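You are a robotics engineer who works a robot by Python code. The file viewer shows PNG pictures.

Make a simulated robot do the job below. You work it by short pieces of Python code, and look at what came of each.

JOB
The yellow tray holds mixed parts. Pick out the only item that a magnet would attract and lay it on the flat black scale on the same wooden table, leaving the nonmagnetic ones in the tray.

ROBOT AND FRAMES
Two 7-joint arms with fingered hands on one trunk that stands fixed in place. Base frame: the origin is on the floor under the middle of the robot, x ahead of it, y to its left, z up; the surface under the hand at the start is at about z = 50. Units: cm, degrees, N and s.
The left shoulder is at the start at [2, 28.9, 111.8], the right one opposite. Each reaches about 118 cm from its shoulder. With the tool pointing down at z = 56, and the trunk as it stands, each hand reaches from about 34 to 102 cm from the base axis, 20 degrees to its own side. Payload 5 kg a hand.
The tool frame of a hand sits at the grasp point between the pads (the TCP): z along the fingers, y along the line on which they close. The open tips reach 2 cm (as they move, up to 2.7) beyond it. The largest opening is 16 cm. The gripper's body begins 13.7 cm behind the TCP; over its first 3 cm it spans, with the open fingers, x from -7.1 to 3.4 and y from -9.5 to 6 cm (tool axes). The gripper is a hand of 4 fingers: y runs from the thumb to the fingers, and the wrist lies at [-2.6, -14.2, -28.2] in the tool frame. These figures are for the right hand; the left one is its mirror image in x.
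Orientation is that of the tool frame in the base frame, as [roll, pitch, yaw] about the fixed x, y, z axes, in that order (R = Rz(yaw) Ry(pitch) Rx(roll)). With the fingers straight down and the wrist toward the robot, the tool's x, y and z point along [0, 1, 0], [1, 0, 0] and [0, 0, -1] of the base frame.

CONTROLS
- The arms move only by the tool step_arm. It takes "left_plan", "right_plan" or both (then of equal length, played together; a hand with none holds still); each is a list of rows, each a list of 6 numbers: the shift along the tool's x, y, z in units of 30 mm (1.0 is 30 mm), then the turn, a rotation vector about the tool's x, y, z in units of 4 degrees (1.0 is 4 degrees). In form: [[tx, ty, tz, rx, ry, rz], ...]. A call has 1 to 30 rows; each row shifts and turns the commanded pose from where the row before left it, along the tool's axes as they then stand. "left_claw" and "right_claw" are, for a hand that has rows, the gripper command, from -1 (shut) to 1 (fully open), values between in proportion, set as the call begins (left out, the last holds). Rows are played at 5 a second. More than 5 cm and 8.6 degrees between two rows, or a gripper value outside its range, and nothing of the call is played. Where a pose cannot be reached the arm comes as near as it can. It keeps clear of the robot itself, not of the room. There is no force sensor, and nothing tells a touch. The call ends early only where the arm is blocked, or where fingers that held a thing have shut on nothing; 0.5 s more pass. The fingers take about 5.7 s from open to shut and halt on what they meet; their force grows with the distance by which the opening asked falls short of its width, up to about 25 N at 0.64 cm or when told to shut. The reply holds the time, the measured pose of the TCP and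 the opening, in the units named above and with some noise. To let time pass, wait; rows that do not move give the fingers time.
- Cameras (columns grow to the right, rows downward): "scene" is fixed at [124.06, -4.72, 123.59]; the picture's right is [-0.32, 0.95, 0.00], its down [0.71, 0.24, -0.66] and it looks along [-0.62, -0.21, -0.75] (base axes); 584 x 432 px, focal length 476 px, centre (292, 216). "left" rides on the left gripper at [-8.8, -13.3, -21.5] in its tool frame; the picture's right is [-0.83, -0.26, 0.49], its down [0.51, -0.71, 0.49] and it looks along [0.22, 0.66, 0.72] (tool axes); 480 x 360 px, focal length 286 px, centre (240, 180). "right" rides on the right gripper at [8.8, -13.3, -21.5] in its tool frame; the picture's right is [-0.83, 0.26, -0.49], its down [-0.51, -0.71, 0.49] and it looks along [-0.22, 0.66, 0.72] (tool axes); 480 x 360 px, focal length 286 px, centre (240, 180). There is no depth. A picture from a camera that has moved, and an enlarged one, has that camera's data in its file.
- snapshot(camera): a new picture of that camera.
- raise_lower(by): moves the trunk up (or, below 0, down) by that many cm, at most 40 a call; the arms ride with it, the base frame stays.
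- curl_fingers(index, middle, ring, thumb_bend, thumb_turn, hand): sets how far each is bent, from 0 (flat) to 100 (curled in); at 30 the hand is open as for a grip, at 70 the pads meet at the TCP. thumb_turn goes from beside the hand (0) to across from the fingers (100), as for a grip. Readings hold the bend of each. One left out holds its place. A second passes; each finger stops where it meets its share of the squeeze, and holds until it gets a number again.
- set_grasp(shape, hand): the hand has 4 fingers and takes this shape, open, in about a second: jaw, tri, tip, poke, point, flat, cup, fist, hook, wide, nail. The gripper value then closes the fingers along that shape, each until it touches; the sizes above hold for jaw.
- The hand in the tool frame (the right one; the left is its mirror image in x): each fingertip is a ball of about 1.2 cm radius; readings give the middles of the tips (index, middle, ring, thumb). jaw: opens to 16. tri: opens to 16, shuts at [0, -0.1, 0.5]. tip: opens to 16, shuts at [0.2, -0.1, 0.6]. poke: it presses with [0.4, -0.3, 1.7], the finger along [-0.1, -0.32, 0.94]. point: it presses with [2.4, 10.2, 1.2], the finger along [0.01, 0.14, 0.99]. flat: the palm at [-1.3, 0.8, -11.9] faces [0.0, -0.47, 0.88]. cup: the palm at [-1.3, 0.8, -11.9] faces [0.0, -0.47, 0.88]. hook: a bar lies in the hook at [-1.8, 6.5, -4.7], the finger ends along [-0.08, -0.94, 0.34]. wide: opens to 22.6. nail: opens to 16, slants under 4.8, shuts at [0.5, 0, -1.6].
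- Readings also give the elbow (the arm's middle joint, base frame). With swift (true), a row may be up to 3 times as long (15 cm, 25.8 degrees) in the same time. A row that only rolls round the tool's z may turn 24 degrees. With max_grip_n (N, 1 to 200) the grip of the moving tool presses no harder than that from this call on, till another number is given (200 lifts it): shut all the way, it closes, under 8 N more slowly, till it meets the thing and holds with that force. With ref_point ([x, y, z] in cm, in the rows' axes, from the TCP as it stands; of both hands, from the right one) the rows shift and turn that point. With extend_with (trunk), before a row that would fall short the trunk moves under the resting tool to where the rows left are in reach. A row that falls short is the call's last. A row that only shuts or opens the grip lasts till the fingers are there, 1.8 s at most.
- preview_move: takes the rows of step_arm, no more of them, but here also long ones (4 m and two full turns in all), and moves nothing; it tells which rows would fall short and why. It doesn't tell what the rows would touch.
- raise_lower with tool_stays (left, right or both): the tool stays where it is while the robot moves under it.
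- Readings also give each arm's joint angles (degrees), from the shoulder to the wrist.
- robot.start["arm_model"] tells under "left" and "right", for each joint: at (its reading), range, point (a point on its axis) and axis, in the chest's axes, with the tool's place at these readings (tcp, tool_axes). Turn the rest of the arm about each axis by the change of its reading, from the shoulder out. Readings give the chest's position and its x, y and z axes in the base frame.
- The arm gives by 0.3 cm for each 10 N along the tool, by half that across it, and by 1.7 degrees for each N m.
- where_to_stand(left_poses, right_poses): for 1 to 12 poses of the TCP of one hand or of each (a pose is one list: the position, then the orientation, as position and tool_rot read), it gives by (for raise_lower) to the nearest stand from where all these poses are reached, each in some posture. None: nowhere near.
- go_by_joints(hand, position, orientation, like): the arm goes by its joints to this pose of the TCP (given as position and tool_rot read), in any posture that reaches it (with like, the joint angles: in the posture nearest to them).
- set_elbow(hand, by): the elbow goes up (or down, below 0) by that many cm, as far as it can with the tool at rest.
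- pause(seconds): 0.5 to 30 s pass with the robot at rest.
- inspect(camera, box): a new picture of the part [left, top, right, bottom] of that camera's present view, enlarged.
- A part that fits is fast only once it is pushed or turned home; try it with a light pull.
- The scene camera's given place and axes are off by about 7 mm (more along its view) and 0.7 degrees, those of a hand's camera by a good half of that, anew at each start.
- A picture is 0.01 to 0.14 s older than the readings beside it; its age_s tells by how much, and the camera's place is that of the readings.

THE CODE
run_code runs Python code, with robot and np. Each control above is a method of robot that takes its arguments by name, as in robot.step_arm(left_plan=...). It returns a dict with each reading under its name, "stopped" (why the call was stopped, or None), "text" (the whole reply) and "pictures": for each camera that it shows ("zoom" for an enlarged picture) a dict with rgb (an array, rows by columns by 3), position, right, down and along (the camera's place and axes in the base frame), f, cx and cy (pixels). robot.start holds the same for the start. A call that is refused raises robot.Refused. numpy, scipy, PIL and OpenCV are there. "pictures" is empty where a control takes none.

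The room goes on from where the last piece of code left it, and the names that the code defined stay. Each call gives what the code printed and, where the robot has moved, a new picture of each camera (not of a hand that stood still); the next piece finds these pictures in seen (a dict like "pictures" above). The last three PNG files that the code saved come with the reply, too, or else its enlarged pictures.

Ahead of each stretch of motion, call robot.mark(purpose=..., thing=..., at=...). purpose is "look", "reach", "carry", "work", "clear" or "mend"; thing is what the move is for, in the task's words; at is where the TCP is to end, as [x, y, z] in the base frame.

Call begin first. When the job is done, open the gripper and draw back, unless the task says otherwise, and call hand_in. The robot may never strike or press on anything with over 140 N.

Request:
begin()

```text
The code runs in /workdir/runs/start0.
time_s: 0.0
left_position: [70.92, 5.92, 76.31]
left_tool_rot: [-179.9, -0.1, 89.9]
left_width: 15.94
left_shape: jaw
left_bend: [30.0, 30.0, 30.0, 30.0, 97.0]
left_fingertips: [[-1.11, 9.1, 0.51], [1.87, 9.25, 0.67], [4.79, 9.37, 0.0], [-0.01, -9.34, 0.39]]
left_joint angles: [128.8, 0.4, 27.5, 104.8, 66.3, 30.2, -62.7]
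left_elbow: [38.55, 27.59, 137.49]
right_position: [57.74, -48.41, 72.98]
right_tool_rot: [-180.0, 0.0, 90.0]
right_width: 15.97
right_shape: jaw
right_bend: [30.0, 30.0, 30.0, 30.0, 97.0]
right_fingertips: [[1.04, 9.12, 0.43], [-1.88, 9.2, 0.6], [-4.8, 9.29, 0.0], [-0.05, -9.29, 0.31]]
right_joint angles: [141.8, 26.9, -17.1, 122.7, -28.0, 22.1, -3.8]
right_elbow: [28.87, -50.13, 140.81]
trunk travel left (down, up): [-12.0, 57.0]
chest position: [0.88, -0.3, 111.79]
chest axes: [[1.0, 0.0004, -0.0074], [-0.0004, 1.0, 0.0025], [0.0074, -0.0025, 1.0]]
at 0 s; pictures: scene, right, left
```

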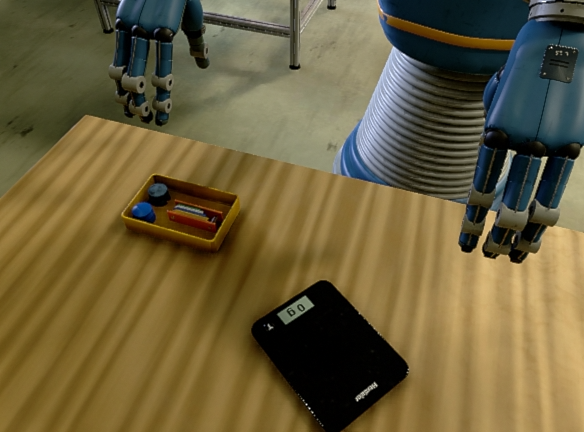

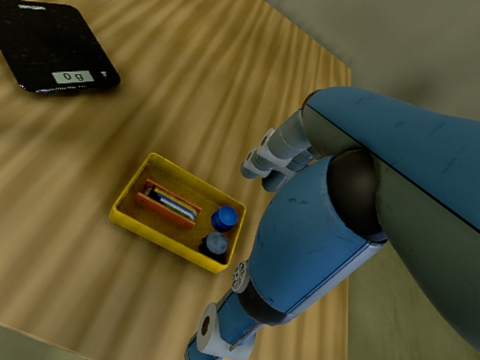

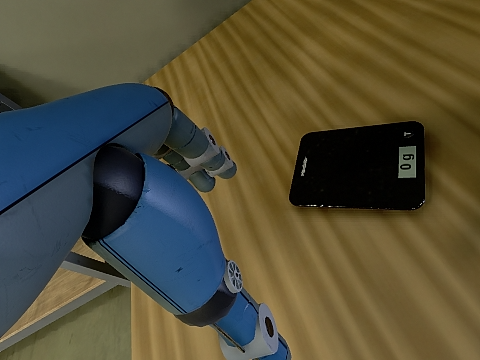

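```python
from PIL import Image
a=robot.inspect(camera="scene",box=[115,160,250,260])
b=robot.inspect(camera="right",box=[100,145,260,280])
c=robot.inspect(camera="right",box=[130,172,210,232])
for n,r in (("a",a),("b",b),("c",c)):
    p=r["pictures"]["zoom"]; print({k:v for k,v in p.items() if k!="rgb"},p["rgb"].shape)
    Image.fromarray(p["rgb"]).save(n+".png")
print(robot.start["arm_model"])
```

```text
{'position': array([124.06,  -4.72, 123.59]), 'right': array([-0.323 ,  0.9464,  0.    ]), 'down': array([ 0.7141,  0.2437, -0.6562]), 'along': array([-0.621 , -0.212 , -0.7546]), 'f': 2057.3, 'cx': 765.0, 'cy': 241.9, 'age_s': 0.085} (432, 584, 3)
{'position': array([ 44.52, -39.75,  94.62]), 'right': array([ 0.2591, -0.8351,  0.4853]), 'down': array([-0.7088, -0.5056, -0.4919]), 'along': array([ 0.6561, -0.2166, -0.723 ]), 'f': 763.9, 'cx': 400.0, 'cy': 93.3, 'age_s': 0.05} (360, 480, 3)
{'position': array([ 44.52, -39.75,  94.62]), 'right': array([ 0.2591, -0.8351,  0.4853]), 'down': array([-0.7088, -0.5056, -0.4919]), 'along': array([ 0.6561, -0.2166, -0.723 ]), 'f': 1718.9, 'cx': 660.0, 'cy': 48.0, 'age_s': 0.05} (360, 480, 3)
{'left': {'at': [128.84, 0.43, 27.49, 104.77, 66.34, 30.16, -62.73], 'range': [[-66.0, 170.0], [-23.0, 147.0], [-147.0, 147.0], [2.0, 144.0], [-164.0, 164.0], [-115.0, 115.0], [-172.0, 172.0]], 'point': [[1.17, 21.11, 0.05], [1.17, 29.19, 0.03], [11.56, 29.31, 8.52], [37.75, 27.99, 25.96], [45.44, 21.66, 16.61], [55.21, 9.02, -6.47], [58.59, 9.0, -10.81]], 'axis': [[0.0, -1.0, 0.0025], [-0.6328, 0.002, 0.7743], [-0.7743, -0.0091, -0.6328], [0.287, 0.8862, -0.3638], [-0.3481, 0.4503, 0.8222], [0.7023, -0.4557, 0.5469], [-0.6129, 0.0036, 0.7901]], 'slides': [False, False, False, False, False, False, False], 'tcp': [69.85, 6.26, -34.45], 'tool_axes':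 [[0.0001, 1.0, -0.0045], [0.9999, 0.0, 0.014], [0.014, -0.0045, -0.9999]]}, 'right': {'at': [141.77, 26.86, -17.1, 122.72, -28.02, 22.1, -3.76], 'range': [[-66.0, 170.0], [-23.0, 147.0], [-147.0, 147.0], [2.0, 144.0], [-164.0, 164.0], [-115.0, 115.0], [-172.0, 172.0]], 'point': [[1.17, -20.54, 0.15], [1.17, -28.62, 0.17], [8.51, -34.66, 9.65], [27.96, -49.66, 29.35], [34.4, -51.19, 17.41], [42.01, -50.6, -9.6], [45.38, -50.62, -13.95]], 'axis': [[0.0, -1.0, 0.0025], [0.7901, -0.0016, -0.613], [0.5469, -0.45, 0.706], [0.4971, 0.8531, 0.1587], [0.2712, 0.0211, -0.9623], [-0.0516, -0.998, -0.0364], [0.6129, -0.0029, -0.7902]], 'slides': [False, False, False, False, False, False, False], 'tcp': [56.65, -48.06, -37.61], 'tool_axes': [[-0.0002, 1.0, -0.0038], [0.9999, 0.0003, 0.0139], [0.0139, -0.0038, -0.9999]]}}
at 0 s; pictures: a.png, b.png, c.png
```

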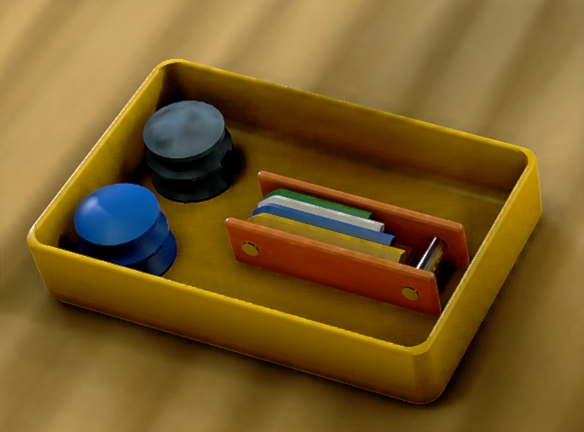

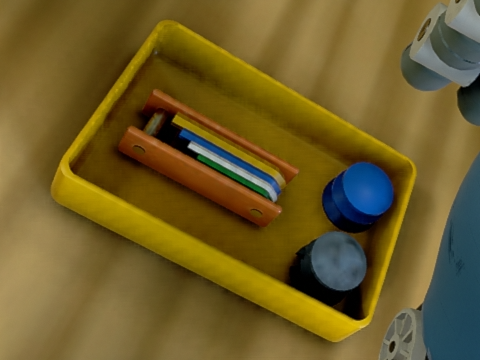

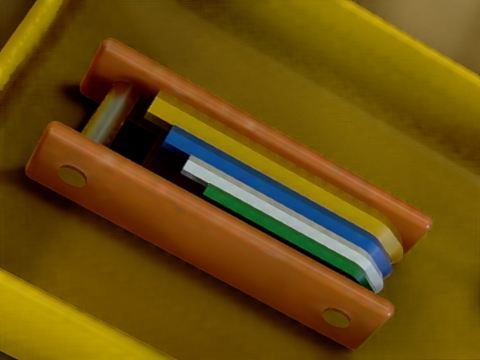

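```python
def zoom(cam,box,name,scale=1):
    r=robot.inspect(camera=cam,box=box); p=r["pictures"]["zoom"]
    im=Image.fromarray(p["rgb"])
    if scale!=1: im=im.resize((int(im.width*scale),int(im.height*scale)),Image.LANCZOS)
    im.save(name+".png"); return p
zs=zoom("scene",[120,175,188,225],"a",1.5)
zr=zoom("right",[180,202,260,262],"b",2)
zs2=zoom("scene",[160,190,228,240],"c",1.5)
```

```text
at 0 s; pictures: a.png, b.png, c.png
```

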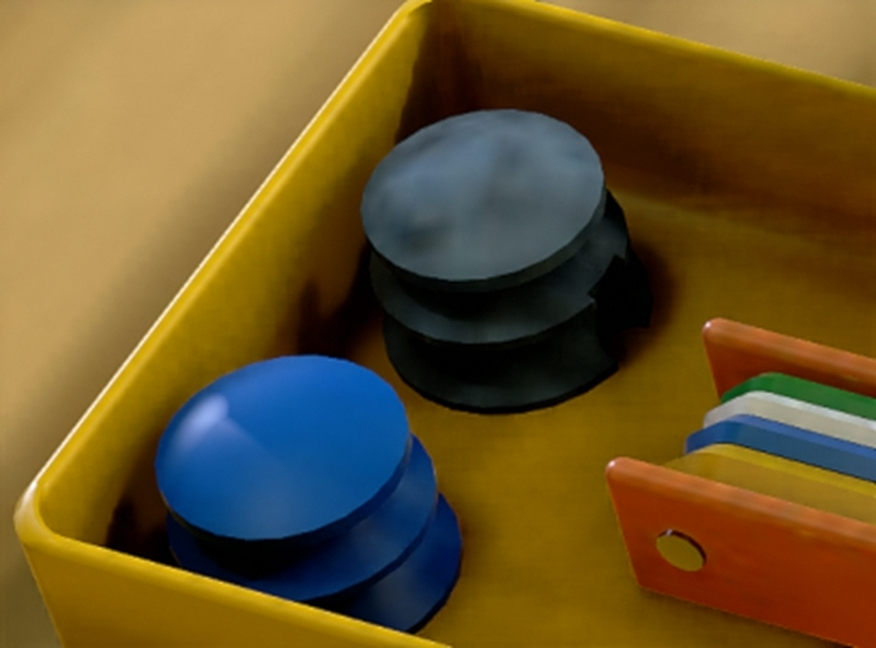

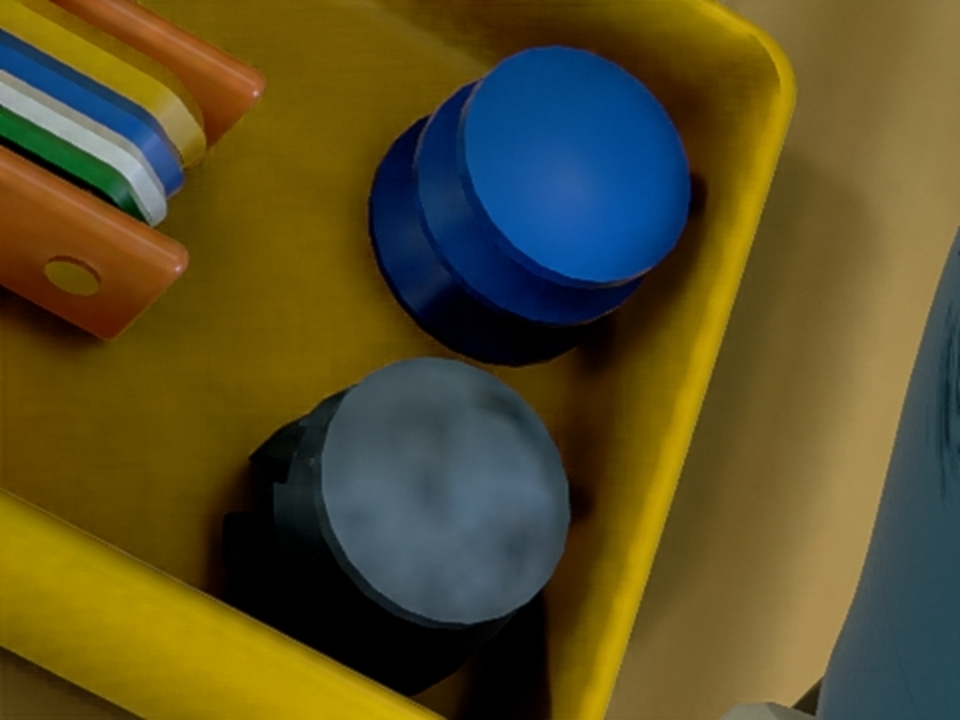

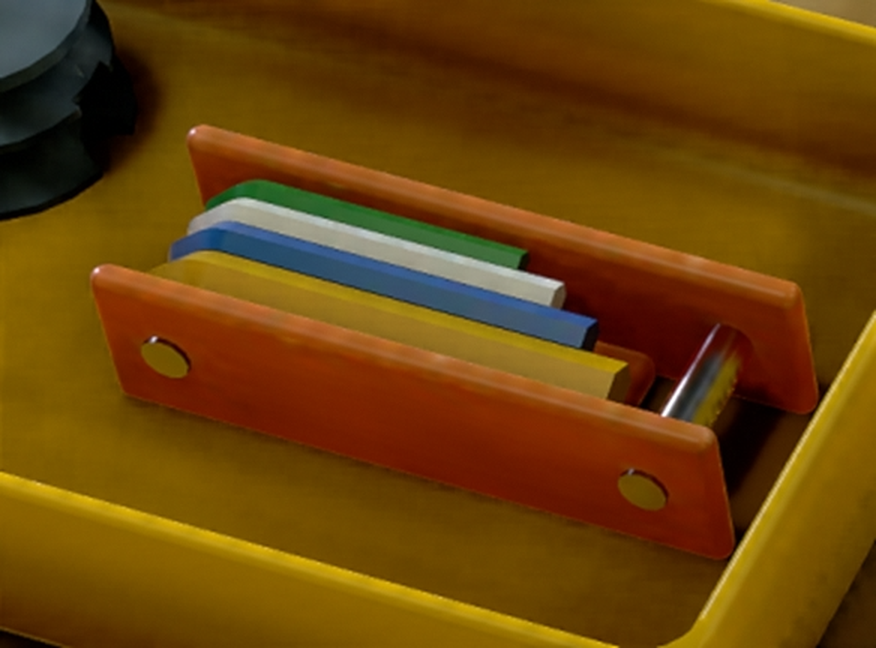

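```python
def gam(p,name,g=0.55,scale=2):
    im=Image.fromarray((255*(p["rgb"]/255.)**g).astype(np.uint8))
    im=im.resize((int(im.width*scale),int(im.height*scale)),Image.LANCZOS); im.save(name+".png")
p=robot.inspect(camera="scene",box=[138,178,180,210])["pictures"]["zoom"];gam(p,"a",0.5,1.6)
p=robot.inspect(camera="right",box=[192,228,240,264])["pictures"]["zoom"];gam(p,"b",0.5,2)
p=robot.inspect(camera="right",box=[130,174,206,231])["pictures"]["zoom"];gam(p,"c",0.6,2)
```

```text
at 0 s; pictures: a.png, b.png, c.png
```

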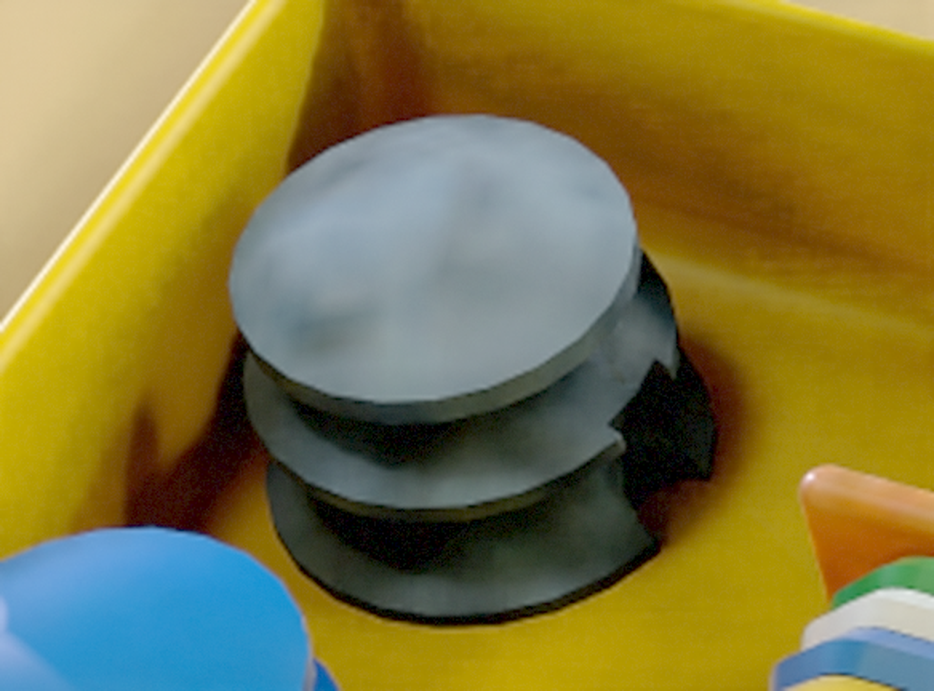

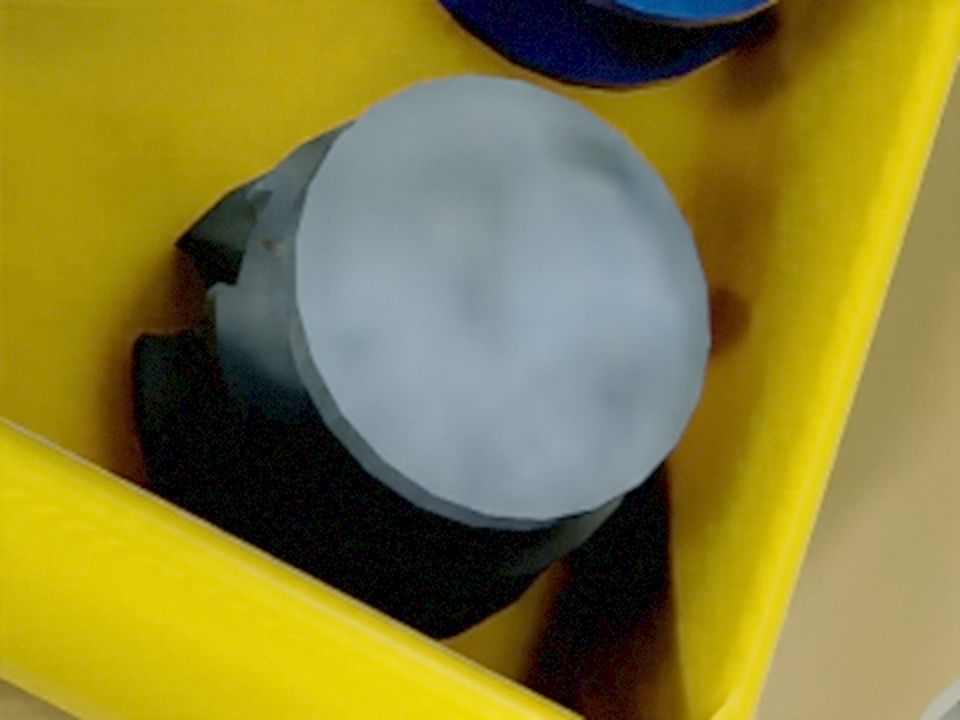

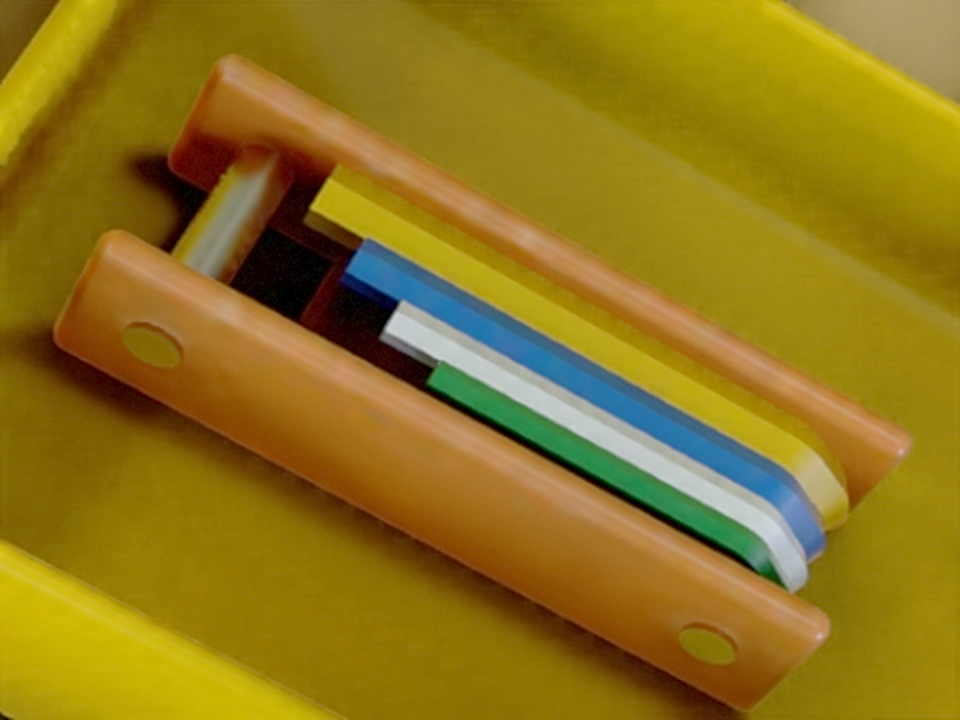

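```python
zr3=p
za=a["pictures"]["zoom"]; zb=b["pictures"]["zoom"]
def ray(p,u,v):
    d=p["along"]+p["right"]*(u-p["cx"])/p["f"]+p["down"]*(v-p["cy"])/p["f"]
    return np.array(p["position"]),d/np.linalg.norm(d)
def tri(*rs):
    A=np.zeros((3,3));B=np.zeros(3)
    for o,d in rs:
        M=np.eye(3)-np.outer(d,d);A+=M;B+=M@o
    x=np.linalg.solve(A,B)
    return x,[float(np.linalg.norm(np.cross(x-o,d))) for o,d in rs]
def onz(p,u,v,z):
    o,d=ray(p,u,v);return o+d*(z-o[2])/d[2]
def proj(p,x):
    d=np.array(x)-p["position"];w=d@p["along"]
    return np.array([p["cx"]+p["f"]*(d@p["right"])/w,p["cy"]+p["f"]*(d@p["down"])/w])
np.set_printoptions(precision=2,suppress=True)
pairs={"near plate top, -y end":((198,130),(820,622)),"near top +y":((793,287),(115,238)),"far top -y":((101,271),(904,442)),"far top +y":((708,433),(232,62)),
"green tip":((528,250),(436,372)),"yellow tip":((622,367),(322,188))}
for k,(s,r) in pairs.items():
    print(k,*tri(ray(zs2,s[0]/1.5,s[1]/1.5),ray(zr3,r[0]/2,r[1]/2)))
print("grey",*tri(ray(zs,483/1.5,195/1.5),ray(zr,445/2,490/2)))
print("blue",*tri(ray(zs,283/1.5,447/1.5),ray(zr,577/2,165/2)))
for k,(s,r) in {"tray near -y":((168,61),(352,335)),"near +y":((533,153),(62,172)),"far +y":((424,350),(165,22)),"far -y":((30,240),(413,163))}.items():
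    print(k,*tri(ray(za,*s),ray(zb,*r)))
ss=zoom("scene",[230,270,430,432],"a",1.5)
sl=zoom("left",[275,105,440,225],"b",2)
sr=zoom("right",[0,0,140,105],"c",2)
```

```text
near plate top, -y end [ 69.2  -47.98  52.61] [0.48599412374556167, 0.4859941237455783]
near top +y [ 69.15 -37.7   52.7 ] [0.5103677693685086, 0.5103677693685196]
far top -y [ 72.33 -48.02  52.58] [0.47194628464869265, 0.4719462846486857]
far top +y [ 72.29 -37.69  52.72] [0.49713208500152906, 0.497132085001528]
green tip [ 69.74 -41.98  52.58] [0.47770400089525755, 0.4777040008952617]
yellow tip [ 71.39 -39.55  52.54] [0.5185726460422625, 0.5185726460422732]
grey [ 67.93 -52.82  52.61] [0.475011960027543, 0.4750119600275535]
blue [ 73.8  -52.99  52.68] [0.4726224281533132, 0.47262242815332617]
tray near -y [ 64.06 -55.52  52.63] [0.7874542468590852, 0.7874542468591171]
near +y [ 64.33 -36.04  53.32] [0.5585272301711606, 0.5585272301711527]
far +y [ 76.81 -35.86  53.42] [0.5241910523106057, 0.5241910523106094]
far -y [ 77.06 -55.26  53.51] [0.5083401740677127, 0.5083401740677111]
at 0 s; pictures: a.png, b.png, c.png
```

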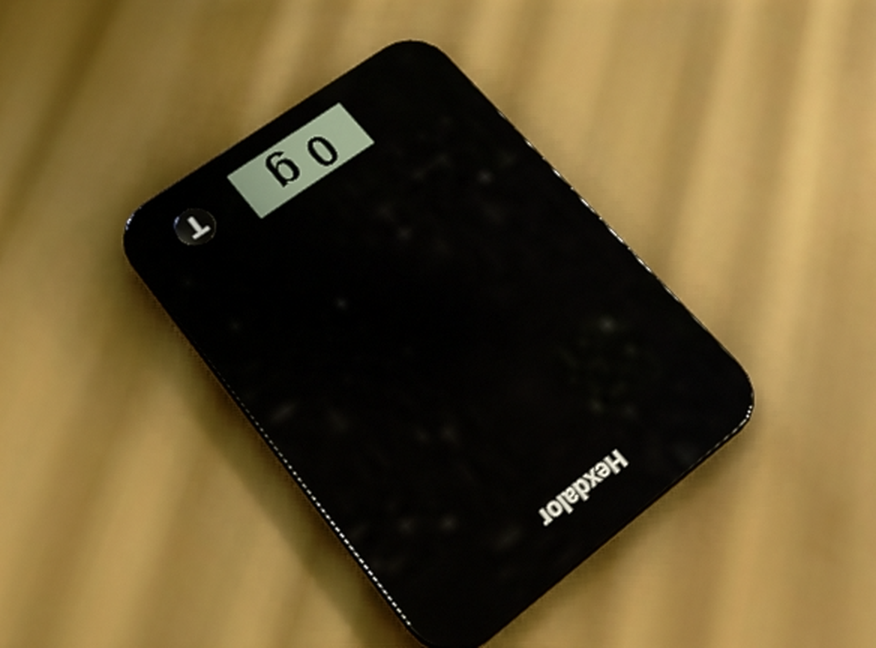

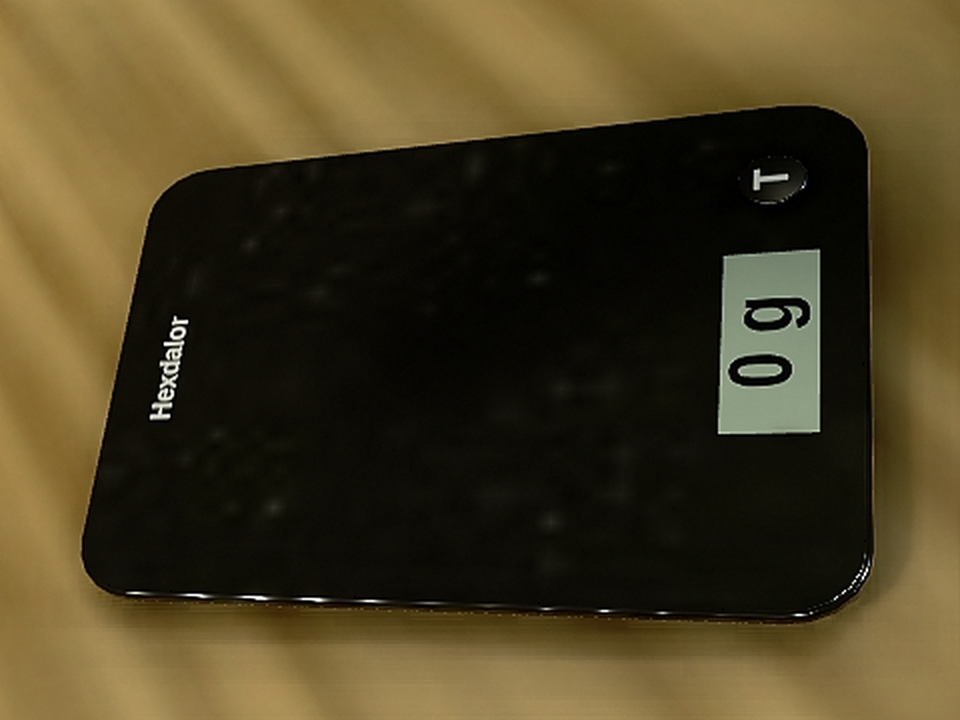

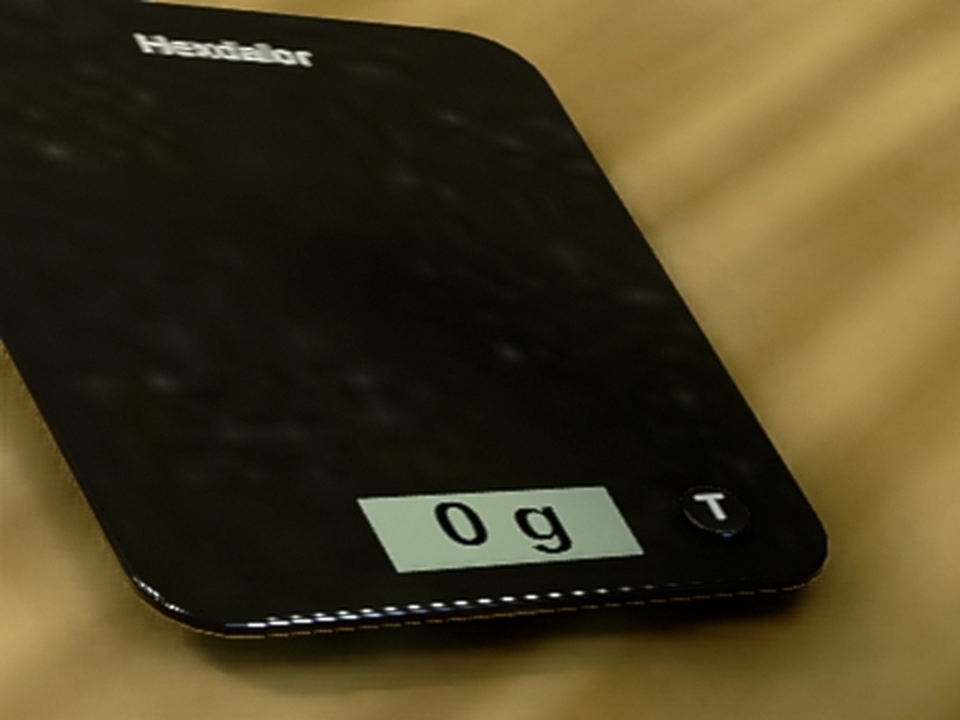

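```python
sp={"d1":((374,141),(718,433),(357,499)),"d2":((340,103),(820,432),(398,573)),"d3":((227,176),(820,250),(644,553)),"d4":((261,218),(724,256),(607,487)),"T":((197,227),(771,180),(712,505)),"H":((622,457),(160,418),(139,44)),"r":((545,519),(180,317),(313,57))}
for k,(s,l,r) in sp.items():
    R=[ray(ss,s[0]/1.5,s[1]/1.5),ray(sl,l[0]/2,l[1]/2),ray(sr,r[0]/2,r[1]/2)]
    x,e=tri(*R);print(k,x,np.array(e),"sl",tri(R[0],R[1])[0],"sr",tri(R[0],R[2])[0],"lr",tri(R[1],R[2])[0])
for uv in [(415,28),(110,228),(445,675),(768,405)]:
    print(onz(ss,uv[0]/1.5,uv[1]/1.5,51.8))
# bottom corners of plates
for nm,p_,uv,x in (("far bottom +y",zs2,(730/1.5,558/1.5),72.45),("far bottom -y",zs2,(123/1.5,394/1.5),72.45),("far top +y",zs2,(708/1.5,433/1.5),72.3),("far top -y",zs2,(101/1.5,271/1.5),72.3),("near bottom +y",zr3,(56/2,342/2),69.0),("near bottom -y",zr3,(750/2,710/2),69.0),("near top +y",zr3,(115/2,238/2),69.15),("near top -y",zr3,(820/2,622/2),69.15)):
    o,d=ray(p_,*uv);print(nm,o+d*(x-o[0])/d[0])
print(robot.start.keys())
s0=robot.start["pictures"]["scene"]
from scipy.spatial.transform import Rotation as Rot
def pose(r,h="right"):
    return np.array(r[h+"_position"]),Rot.from_euler("xyz",r[h+"_tool_rot"],degrees=True).as_matrix()
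from PIL import ImageDraw
def overlay(p,pts,name,scale=2,rad=None):
    im=Image.fromarray((255*(p["rgb"]/255.)**0.7).astype(np.uint8));im=im.resize((int(im.width*scale),int(im.height*scale)),Image.LANCZOS);D=ImageDraw.Draw(im)
    for x in pts:
        u,v=proj(p,x)*scale;r=3 if rad is None else rad*p["f"]*scale/((np.array(x)-p["position"])@p["along"])
        D.ellipse([u-r,v-r,u+r,v+r],outline=(255,0,0))
    im.save(name+".png")
P,R=pose(robot.start);tips=[P+R@np.array(t) for t in robot.start["right_fingertips"]]
overlay(robot.inspect(camera="scene",box=[85,30,230,137])["pictures"]["zoom"],tips,"a",1.5,1.2)
overlay(robot.start["pictures"]["right"],tips,"b",2,1.2)
P,R=pose(robot.start,"left");tips=[P+R@np.array(t) for t in robot.start["left_fingertips"]]
overlay(robot.inspect(camera="scene",box=[435,180,580,287])["pictures"]["zoom"],tips,"c",1.5,1.2)
```

```text
d1 [ 82.28 -14.33  51.43] [0.66 0.32 0.71] sl [ 82.36 -14.78  50.66] sr [ 82.49 -14.23  51.54] lr [ 81.4  -14.19  52.52]
d2 [ 80.91 -16.34  51.37] [0.64 0.33 0.69] sl [ 80.97 -16.8   50.59] sr [ 81.14 -16.22  51.46] lr [ 80.08 -16.16  52.44]
d3 [ 85.95 -19.75  51.41] [0.65 0.38 0.71] sl [ 86.03 -20.27  50.62] sr [ 86.21 -19.63  51.56] lr [ 84.98 -19.49  52.49]
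d4 [ 87.36 -17.76  51.4 ] [0.62 0.38 0.69] sl [ 87.44 -18.24  50.62] sr [ 87.61 -17.64  51.56] lr [ 86.35 -17.56  52.48]
T [ 88.71 -20.07  51.66] [0.66 0.42 0.75] sl [ 88.82 -20.62  50.86] sr [ 88.98 -19.91  51.81] lr [ 87.56 -19.81  52.85]
H [92.41 -1.19 51.44] [0.71 0.28 0.8 ] sl [92.62 -1.5  50.75] sr [92.56 -1.1  51.58] lr [91.13 -1.38 52.74]
r [95.77 -3.5  51.52] [0.62 0.33 0.71] sl [95.95 -3.8  50.83] sr [95.94 -3.41 51.71] lr [94.49 -3.65 52.73]
[ 76.86 -14.71  51.8 ]
[ 90.46 -23.92  51.8 ]
[102.83  -6.01  51.8 ]
[89.23  3.2  51.8 ]
far bottom +y [ 72.45 -38.19  49.78]
far bottom -y [ 72.45 -48.73  49.7 ]
far top +y [ 72.3  -38.26  52.58]
far top -y [ 72.3  -48.58  52.52]
near bottom +y [ 69.   -37.15  49.46]
near bottom -y [ 69.   -47.69  49.55]
near top +y [ 69.15 -37.22  52.3 ]
near top -y [ 69.15 -47.58  52.29]
dict_keys(['stopped', 'text', 'time_s', 'left_position', 'left_tool_rot', 'left_width', 'left_shape', 'left_bend', 'left_fingertips', 'left_joint angles', 'left_elbow', 'right_position', 'right_tool_rot', 'right_width', 'right_shape', 'right_bend', 'right_fingertips', 'right_joint angles', 'right_elbow', 'trunk travel left (down, up)', 'chest position', 'chest axes', 'pictures', 'arm_model'])
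at 0 s; pictures: a.png, b.png, c.png
```

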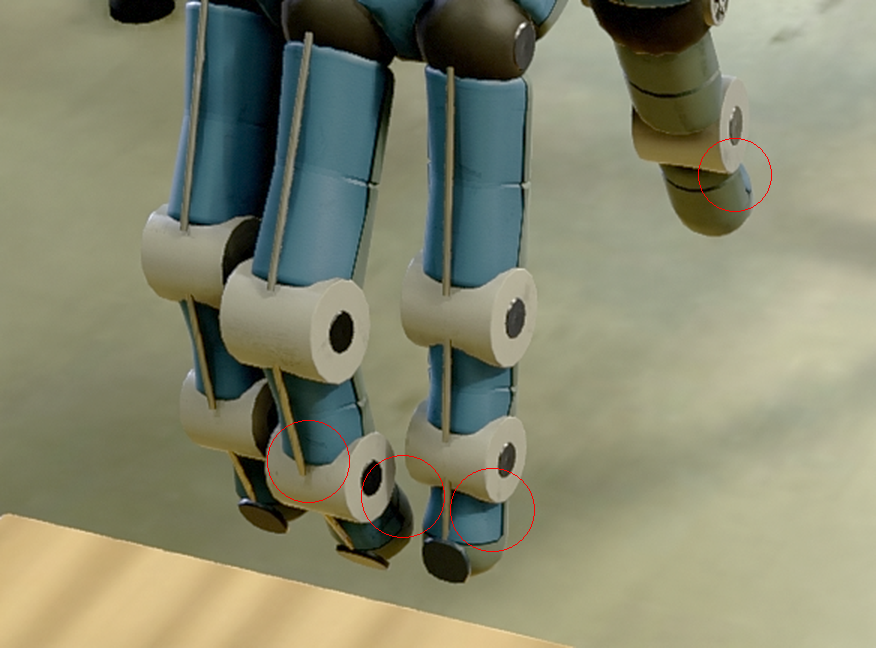

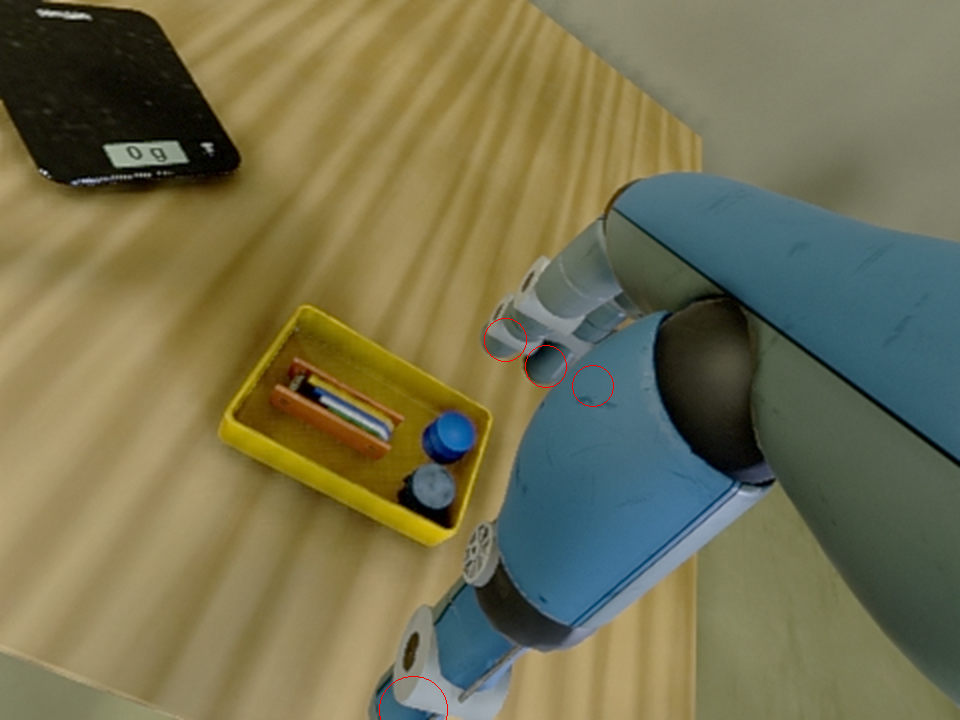

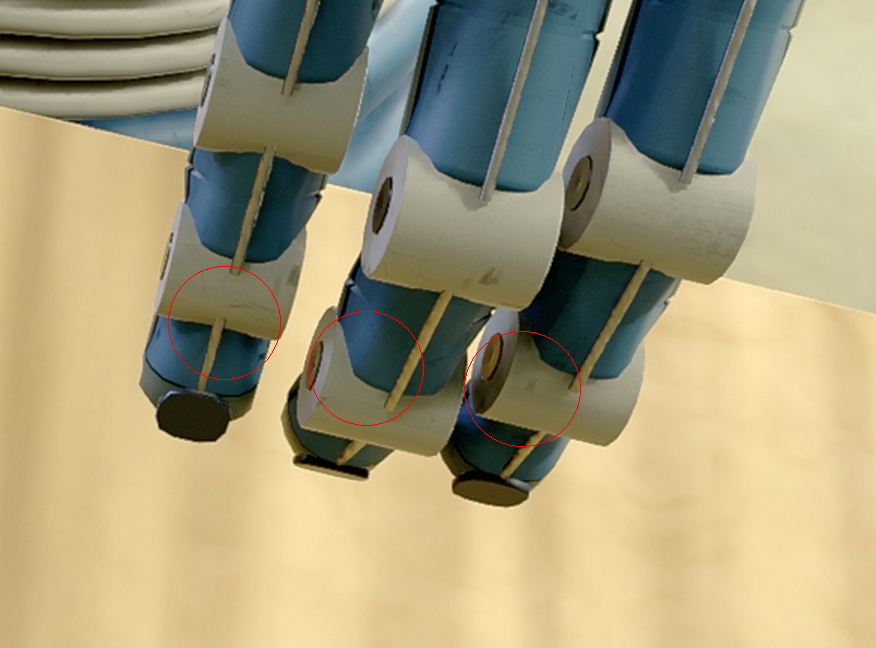

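```python
P,R=pose(robot.start);tipsR=[P+R@np.array(t) for t in robot.start["right_fingertips"]]
P,R=pose(robot.start,"left");tipsL=[P+R@np.array(t) for t in robot.start["left_fingertips"]]
fsR=robot.inspect(camera="scene",box=[85,30,230,137])["pictures"]["zoom"]
fsL=robot.inspect(camera="scene",box=[435,180,580,287])["pictures"]["zoom"]
frR=robot.inspect(camera="right",box=[225,140,305,200])["pictures"]["zoom"]
flL=robot.inspect(camera="left",box=[175,140,255,200])["pictures"]["zoom"]
overlay(frR,tipsR,"a",2,1.2);overlay(flL,tipsL,"b",2,1.2)
print([proj(frR,t)*2 for t in tipsR],[proj(flL,t)*2 for t in tipsL])
```

```text
[array([333.56, 360.06]), array([576.86, 519.25]), array([857.75, 634.2 ]), array([-219.04, 2578.93])] [array([609.87, 350.02]), array([358.5 , 507.17]), array([ 71.64, 616.35]), array([1147.65, 2594.17])]
at 0 s; pictures: a.png, b.png
```

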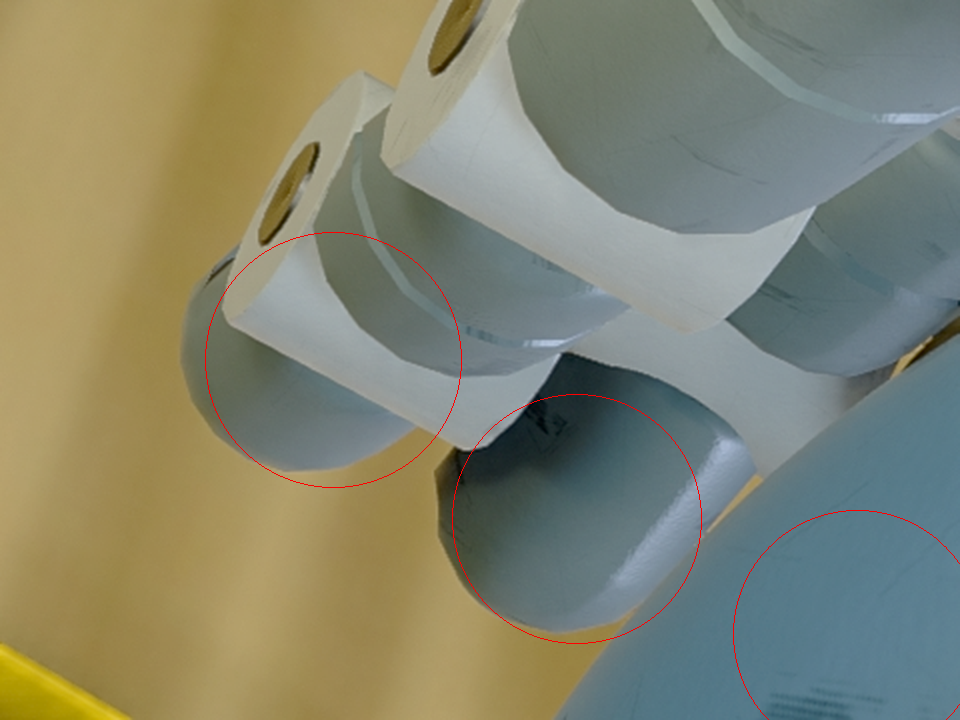

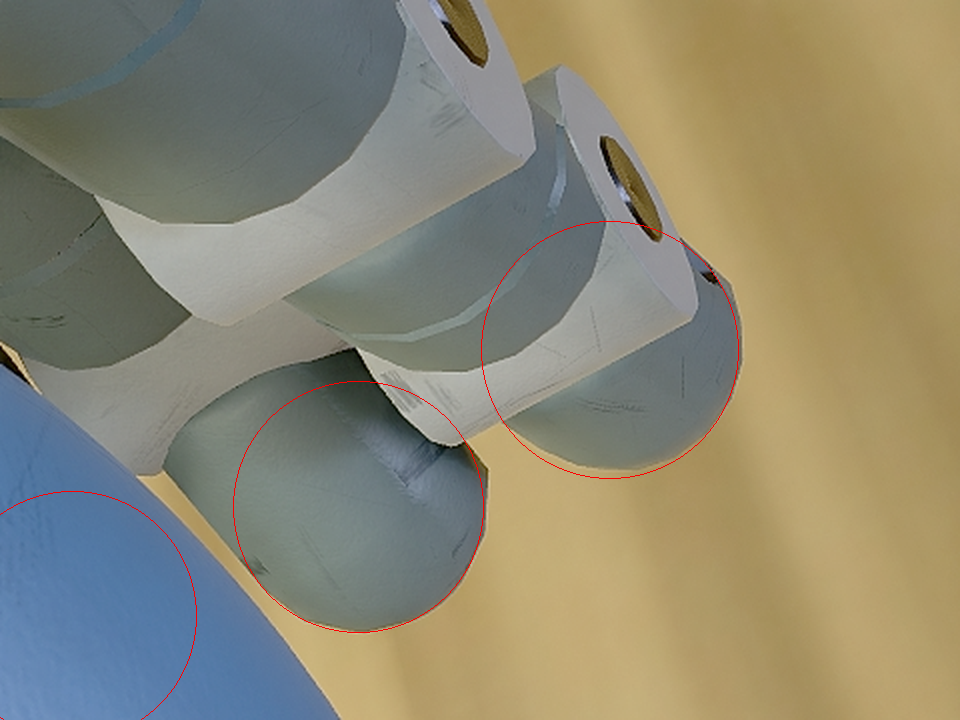

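```python
from scipy.optimize import least_squares
def corr(p,c):
    # c: offsets in camera axes (cm), rotvec in camera axes (deg)
    M=np.c_[p["right"],p["down"],p["along"]]
    M2=M@Rot.from_rotvec(np.radians(c[3:6])).as_matrix()
    q=dict(p);q["position"]=np.array(p["position"])+M@c[:3];q["right"],q["down"],q["along"]=M2.T
    return q
obs=[] # (cam, pic, uv, pointname or xyz, sigma_cm)
for k,(s,r) in pairs.items():
    obs+=[(0,zs2,np.array(s)/1.5,k,.06),(1,zr3,np.array(r)/2,k,.06)]
obs+=[(0,zs,np.array((483,195))/1.5,"grey",.05),(1,zr,np.array((445,490))/2,"grey",.05),(0,zs,np.array((283,447))/1.5,"blue",.05),(1,zr,np.array((577,165))/2,"blue",.05)]
for k,(s,r) in {"tray near +y":((533,153),(62,172)),"tray far +y":((424,350),(165,22)),"tray far -y":((30,240),(413,163))}.items():
    obs+=[(0,za,np.array(s),k,.2),(1,zb,np.array(r),k,.2)]
for k,(s,l,r) in sp.items():
    obs+=[(0,ss,np.array(s)/1.5,k,.05),(2,sl,np.array(l)/2,k,.05),(1,sr,np.array(r)/2,k,.05)]
for t,uv in zip(tipsR,[(463,536),(372,520),(275,485),(714,199)]): obs.append((0,fsR,np.array(uv)/1.5,t,.2))
for t,uv in zip(tipsL,[(197,368),(338,413),(498,435)]): obs.append((0,fsL,np.array(uv)/1.5,t,.2))
for t,uv in zip(tipsR,[(308,345),(560,508)]): obs.append((1,frR,np.array(uv)/2,t,.08))
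for t,uv in zip(tipsL,[(615,343),(363,506)]): obs.append((2,flL,np.array(uv)/2,t,.08))
def bundle(obs):
    names=sorted({o[3] for o in obs if isinstance(o[3],str)})
    X0=[tri(*[ray(o[1],*o[2]) for o in obs if isinstance(o[3],str) and o[3]==n])[0] for n in names]
    sig=np.array([[.5,.5,.9,.5,.5,.5],[.25,.25,.4,.28,.28,.28],[.25,.25,.4,.28,.28,.28]])
    def f(v):
        C=v[:18].reshape(3,6);X=dict(zip(names,v[18:].reshape(-1,3)));res=list((C/sig).ravel())
        for c,p,uv,n,s in obs:
            x=X[n] if isinstance(n,str) else n;q=corr(p,C[c])
            res+=list((proj(q,x)-uv)*((x-q["position"])@q["along"])/q["f"]/s)
        return np.array(res)
    r=least_squares(f,np.r_[np.zeros(18),np.ravel(X0)])
    cov=np.linalg.inv(r.jac.T@r.jac);sd=np.sqrt(np.diag(cov))[18:].reshape(-1,3)
    C=r.x[:18].reshape(3,6);X=dict(zip(names,r.x[18:].reshape(-1,3)))
    print(C,r.cost)
    for n,s in zip(names,sd):print(n,X[n],s)
    return C,X
C,X=bundle(obs)
for nm,p_,uv,x in (("far bottom +y",corr(zs2,C[0]),(730/1.5,558/1.5),X["far top +y"][0]+.15),("far bottom -y",corr(zs2,C[0]),(123/1.5,394/1.5),X["far top -y"][0]+.15),("near bottom +y",corr(zr3,C[1]),(56/2,342/2),X["near top +y"][0]-.15)):
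    o,d=ray(p_,*uv);print(nm,o+d*(x-o[0])/d[0])
sc=[onz(corr(ss,C[0]),uv[0]/1.5,uv[1]/1.5,X["d1"][2]) for uv in [(415,28),(110,228),(445,675),(768,405)]]
print(sc,np.mean(sc,0))
```

```text
[[ 0.3  -0.43  0.52  0.34  0.33 -0.27]
 [ 0.09 -0.04 -0.06 -0.31  0.15 -0.04]
 [ 0.03  0.03 -0.09  0.01 -0.15 -0.23]] 10.129519509470047
H [91.77 -1.27 52.01] [0.12 0.08 0.17]
T [ 88.09 -19.97  52.26] [0.11 0.08 0.13]
blue [ 72.94 -52.63  53.41] [0.1  0.09 0.13]
d1 [ 81.73 -14.29  52.06] [0.1  0.08 0.14]
d2 [ 80.38 -16.28  52.  ] [0.1  0.08 0.13]
d3 [ 85.36 -19.66  52.02] [0.1  0.08 0.13]
d4 [ 86.75 -17.69  51.99] [0.11 0.08 0.14]
far top +y [ 71.5  -37.54  53.4 ] [0.1  0.08 0.12]
far top -y [ 71.5  -47.72  53.31] [0.1  0.09 0.13]
green tip [ 68.97 -41.76  53.31] [0.1  0.08 0.13]
grey [ 67.15 -52.42  53.42] [0.1  0.09 0.13]
near plate top, -y end [ 68.41 -47.67  53.38] [0.1  0.09 0.13]
near top +y [ 68.4  -37.54  53.41] [0.1  0.08 0.13]
r [95.1  -3.57 52.06] [0.13 0.08 0.16]
tray far +y [ 75.97 -35.74  54.03] [0.19 0.16 0.25]
tray far -y [ 76.16 -54.89  54.19] [0.19 0.19 0.26]
tray near +y [ 63.66 -35.89  54.07] [0.19 0.16 0.27]
yellow tip [ 70.6  -39.37  53.24] [0.1  0.08 0.13]
far bottom +y [ 71.65 -37.41  50.66]
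far bottom -y [ 71.65 -47.84  50.53]
near bottom +y [ 68.25 -37.51  50.64]
[array([ 75.58, -14.27,  52.06]), array([ 89.25, -23.43,  52.06]), array([101.59,  -5.57,  52.06]), array([87.95,  3.63, 52.06])] [88.59 -9.91 52.06]
at 0 s; pictures: none, as the robot has not moved
```

```python
def Ryaw(y): return Rot.from_euler("xyz",[180,0,y],degrees=True).as_matrix()
def rows_from(P,R,poses):
    rows=[]
    for p,r in poses:
        t=R.T@(np.array(p)-P)/3;w=np.degrees(Rot.from_matrix(R.T@r).as_rotvec())/4
        rows.append([float(v) for v in np.r_[t,w]]);P,R=np.array(p),r
    return rows
def ease(n):
    t=np.arange(1,n+1)/n;return t*t*(3-2*t)
def bez(pts,s):
    pts=[np.array(p,float) for p in pts]
    while len(pts)>1: pts=[(1-s)*a_+s*b_ for a_,b_ in zip(pts,pts[1:])]
    return pts[0]
def slerp(R0,R1,s): return R0@Rot.from_rotvec(Rot.from_matrix(R0.T@R1).as_rotvec()*s).as_matrix()
P,R=pose(robot.start)
pre=np.array([69.95,-42.7,58.0])
poses=[(bez([P,[68,-43.6,70],[69.95,-42.7,64],pre],s),slerp(R,Ryaw(90),s)) for s in ease(18)]
rows1=rows_from(P,R,poses)
print(robot.preview_move(right_plan=rows1)["text"])
allp=[(pre,Ryaw(90)),([69.95,-42.7,52.7],Ryaw(90)),([69.95,-42.7,61],Ryaw(90)),([89.2,-9.2,61],Ryaw(115)),([89.2,-9.2,54.3],Ryaw(115))]
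print(robot.preview_move(right_plan=rows_from(P,R,allp))["text"])
```

```text
every row is in reach
right fingertips at the last pose, as now bent (base frame): [[78.9, -41.6, 57.7], [79.0, -44.6, 57.6], [79.1, -47.5, 58.2], [60.5, -42.7, 57.9]]
every row is in reach
right fingertips at the last pose, as now bent (base frame): [[96.9, -4.3, 54.0], [98.2, -7.0, 53.9], [99.6, -9.6, 54.5], [80.7, -13.1, 54.2]]
at 0 s; pictures: scene
```

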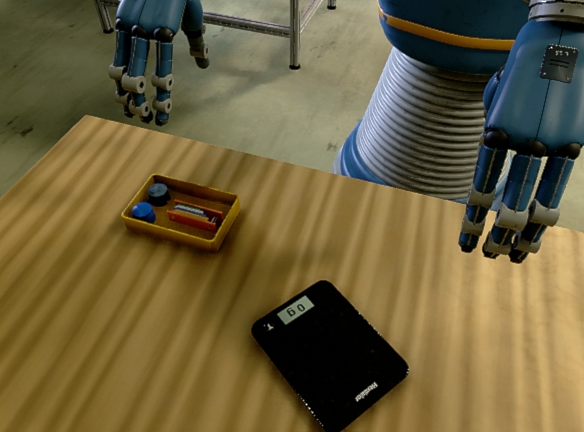

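```python
robot.mark(purpose="reach",thing="folding hex key set (the item a magnet would attract)",at=[69.95,-42.7,52.8])
r=robot.set_grasp(shape="tri",hand="right");print(r["text"])
r=robot.step_arm(right_plan=rows1,right_claw=-0.35);print(r["text"])
cmdP,cmdR=poses[-1]
```

```text
time_s: 0.9
left_position: [71.0, 5.8, 76.14]
left_tool_rot: [-179.8, -0.2, 89.9]
left_width: 15.94
left_shape: jaw
left_bend: [30.0, 30.0, 30.0, 30.0, 97.0]
left_fingertips: [[-1.11, 9.1, 0.51], [1.87, 9.25, 0.67], [4.79, 9.37, 0.0], [-0.01, -9.34, 0.39]]
left_joint angles: [128.8, 0.3, 27.4, 104.7, 66.6, 30.1, -62.9]
left_elbow: [38.64, 27.59, 137.5]
right_position: [57.69, -48.46, 73.02]
right_tool_rot: [-179.9, 0.0, 90.0]
right_width: 15.78
right_shape: tri
right_bend: [31.0, 30.0, 94.0, 30.0, 97.0]
right_fingertips: [[1.51, 9.12, 0.46], [-1.56, 9.18, 0.58], [-4.47, -1.18, -8.39], [-0.05, -9.29, 0.31]]
right_joint angles: [141.8, 26.9, -17.1, 122.7, -28.0, 22.0, -3.7]
right_elbow: [28.87, -50.13, 140.81]
trunk travel left (down, up): [-12.0, 57.0]
chest position: [0.84, -0.3, 111.79]
chest axes: [[1.0, 0.0, -0.0073], [0.0, 1.0, 0.0025], [0.0073, -0.0025, 1.0]]
time_s: 5.9
left_position: [71.03, 5.83, 76.15]
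left_tool_rot: [-179.8, -0.2, 89.9]
left_width: 15.94
left_shape: jaw
left_bend: [30.0, 30.0, 30.0, 30.0, 97.0]
left_fingertips: [[-1.11, 9.1, 0.51], [1.87, 9.25, 0.67], [4.79, 9.37, 0.0], [-0.01, -9.34, 0.39]]
left_joint angles: [128.9, 0.3, 27.5, 104.8, 66.5, 30.2, -62.8]
left_elbow: [38.74, 27.25, 137.6]
right_position: [69.8, -42.66, 58.25]
right_tool_rot: [-179.9, 0.0, 90.0]
right_width: 5.13
right_shape: tri
right_bend: [57.0, 57.0, 95.0, 57.0, 100.0]
right_fingertips: [[1.5, 3.81, 0.62], [-1.57, 3.72, 0.54], [-4.55, -1.06, -8.74], [-0.02, -3.96, 0.45]]
right_joint angles: [114.8, 19.4, -3.7, 100.1, -20.0, 23.3, 0.3]
right_elbow: [41.55, -44.2, 126.0]
right joints allow a turn about the tool's z of: [50.0, -20.0]
trunk travel left (down, up): [-12.0, 57.0]
chest position: [0.96, -0.14, 111.76]
chest axes: [[1.0, 0.0, -0.0083], [0.0, 1.0, 0.0021], [0.0083, -0.0021, 1.0]]
at 6 s; pictures: scene, right
```

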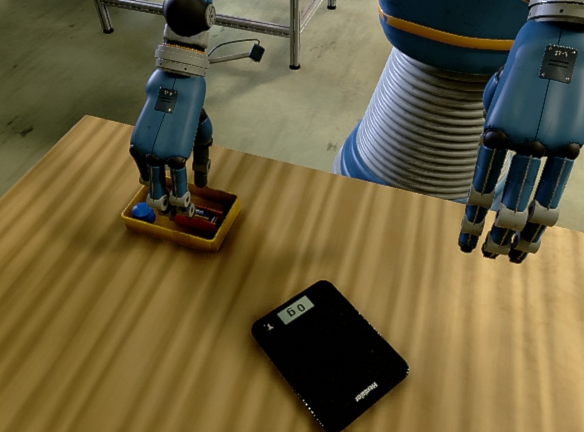

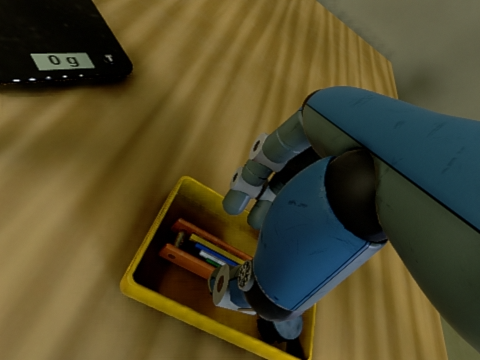

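```python
r1=r
P,R=pose(r);tips=[P+R@np.array(t) for t in r["right_fingertips"]]
q1=corr(robot.inspect(camera="scene",box=[115,145,255,255])["pictures"]["zoom"],C[0])
q2=corr(robot.inspect(camera="right",box=[100,120,330,340])["pictures"]["zoom"],C[1])
ks=[X[k] for k in ("far top +y","far top -y","near top +y","near plate top, -y end","tray far +y","tray near +y","green tip","yellow tip")]
overlay(q1,tips+ks,"a",2);overlay(q2,tips+ks,"b",2.5)
```

```text
at 6 s; pictures: a.png, b.png
```

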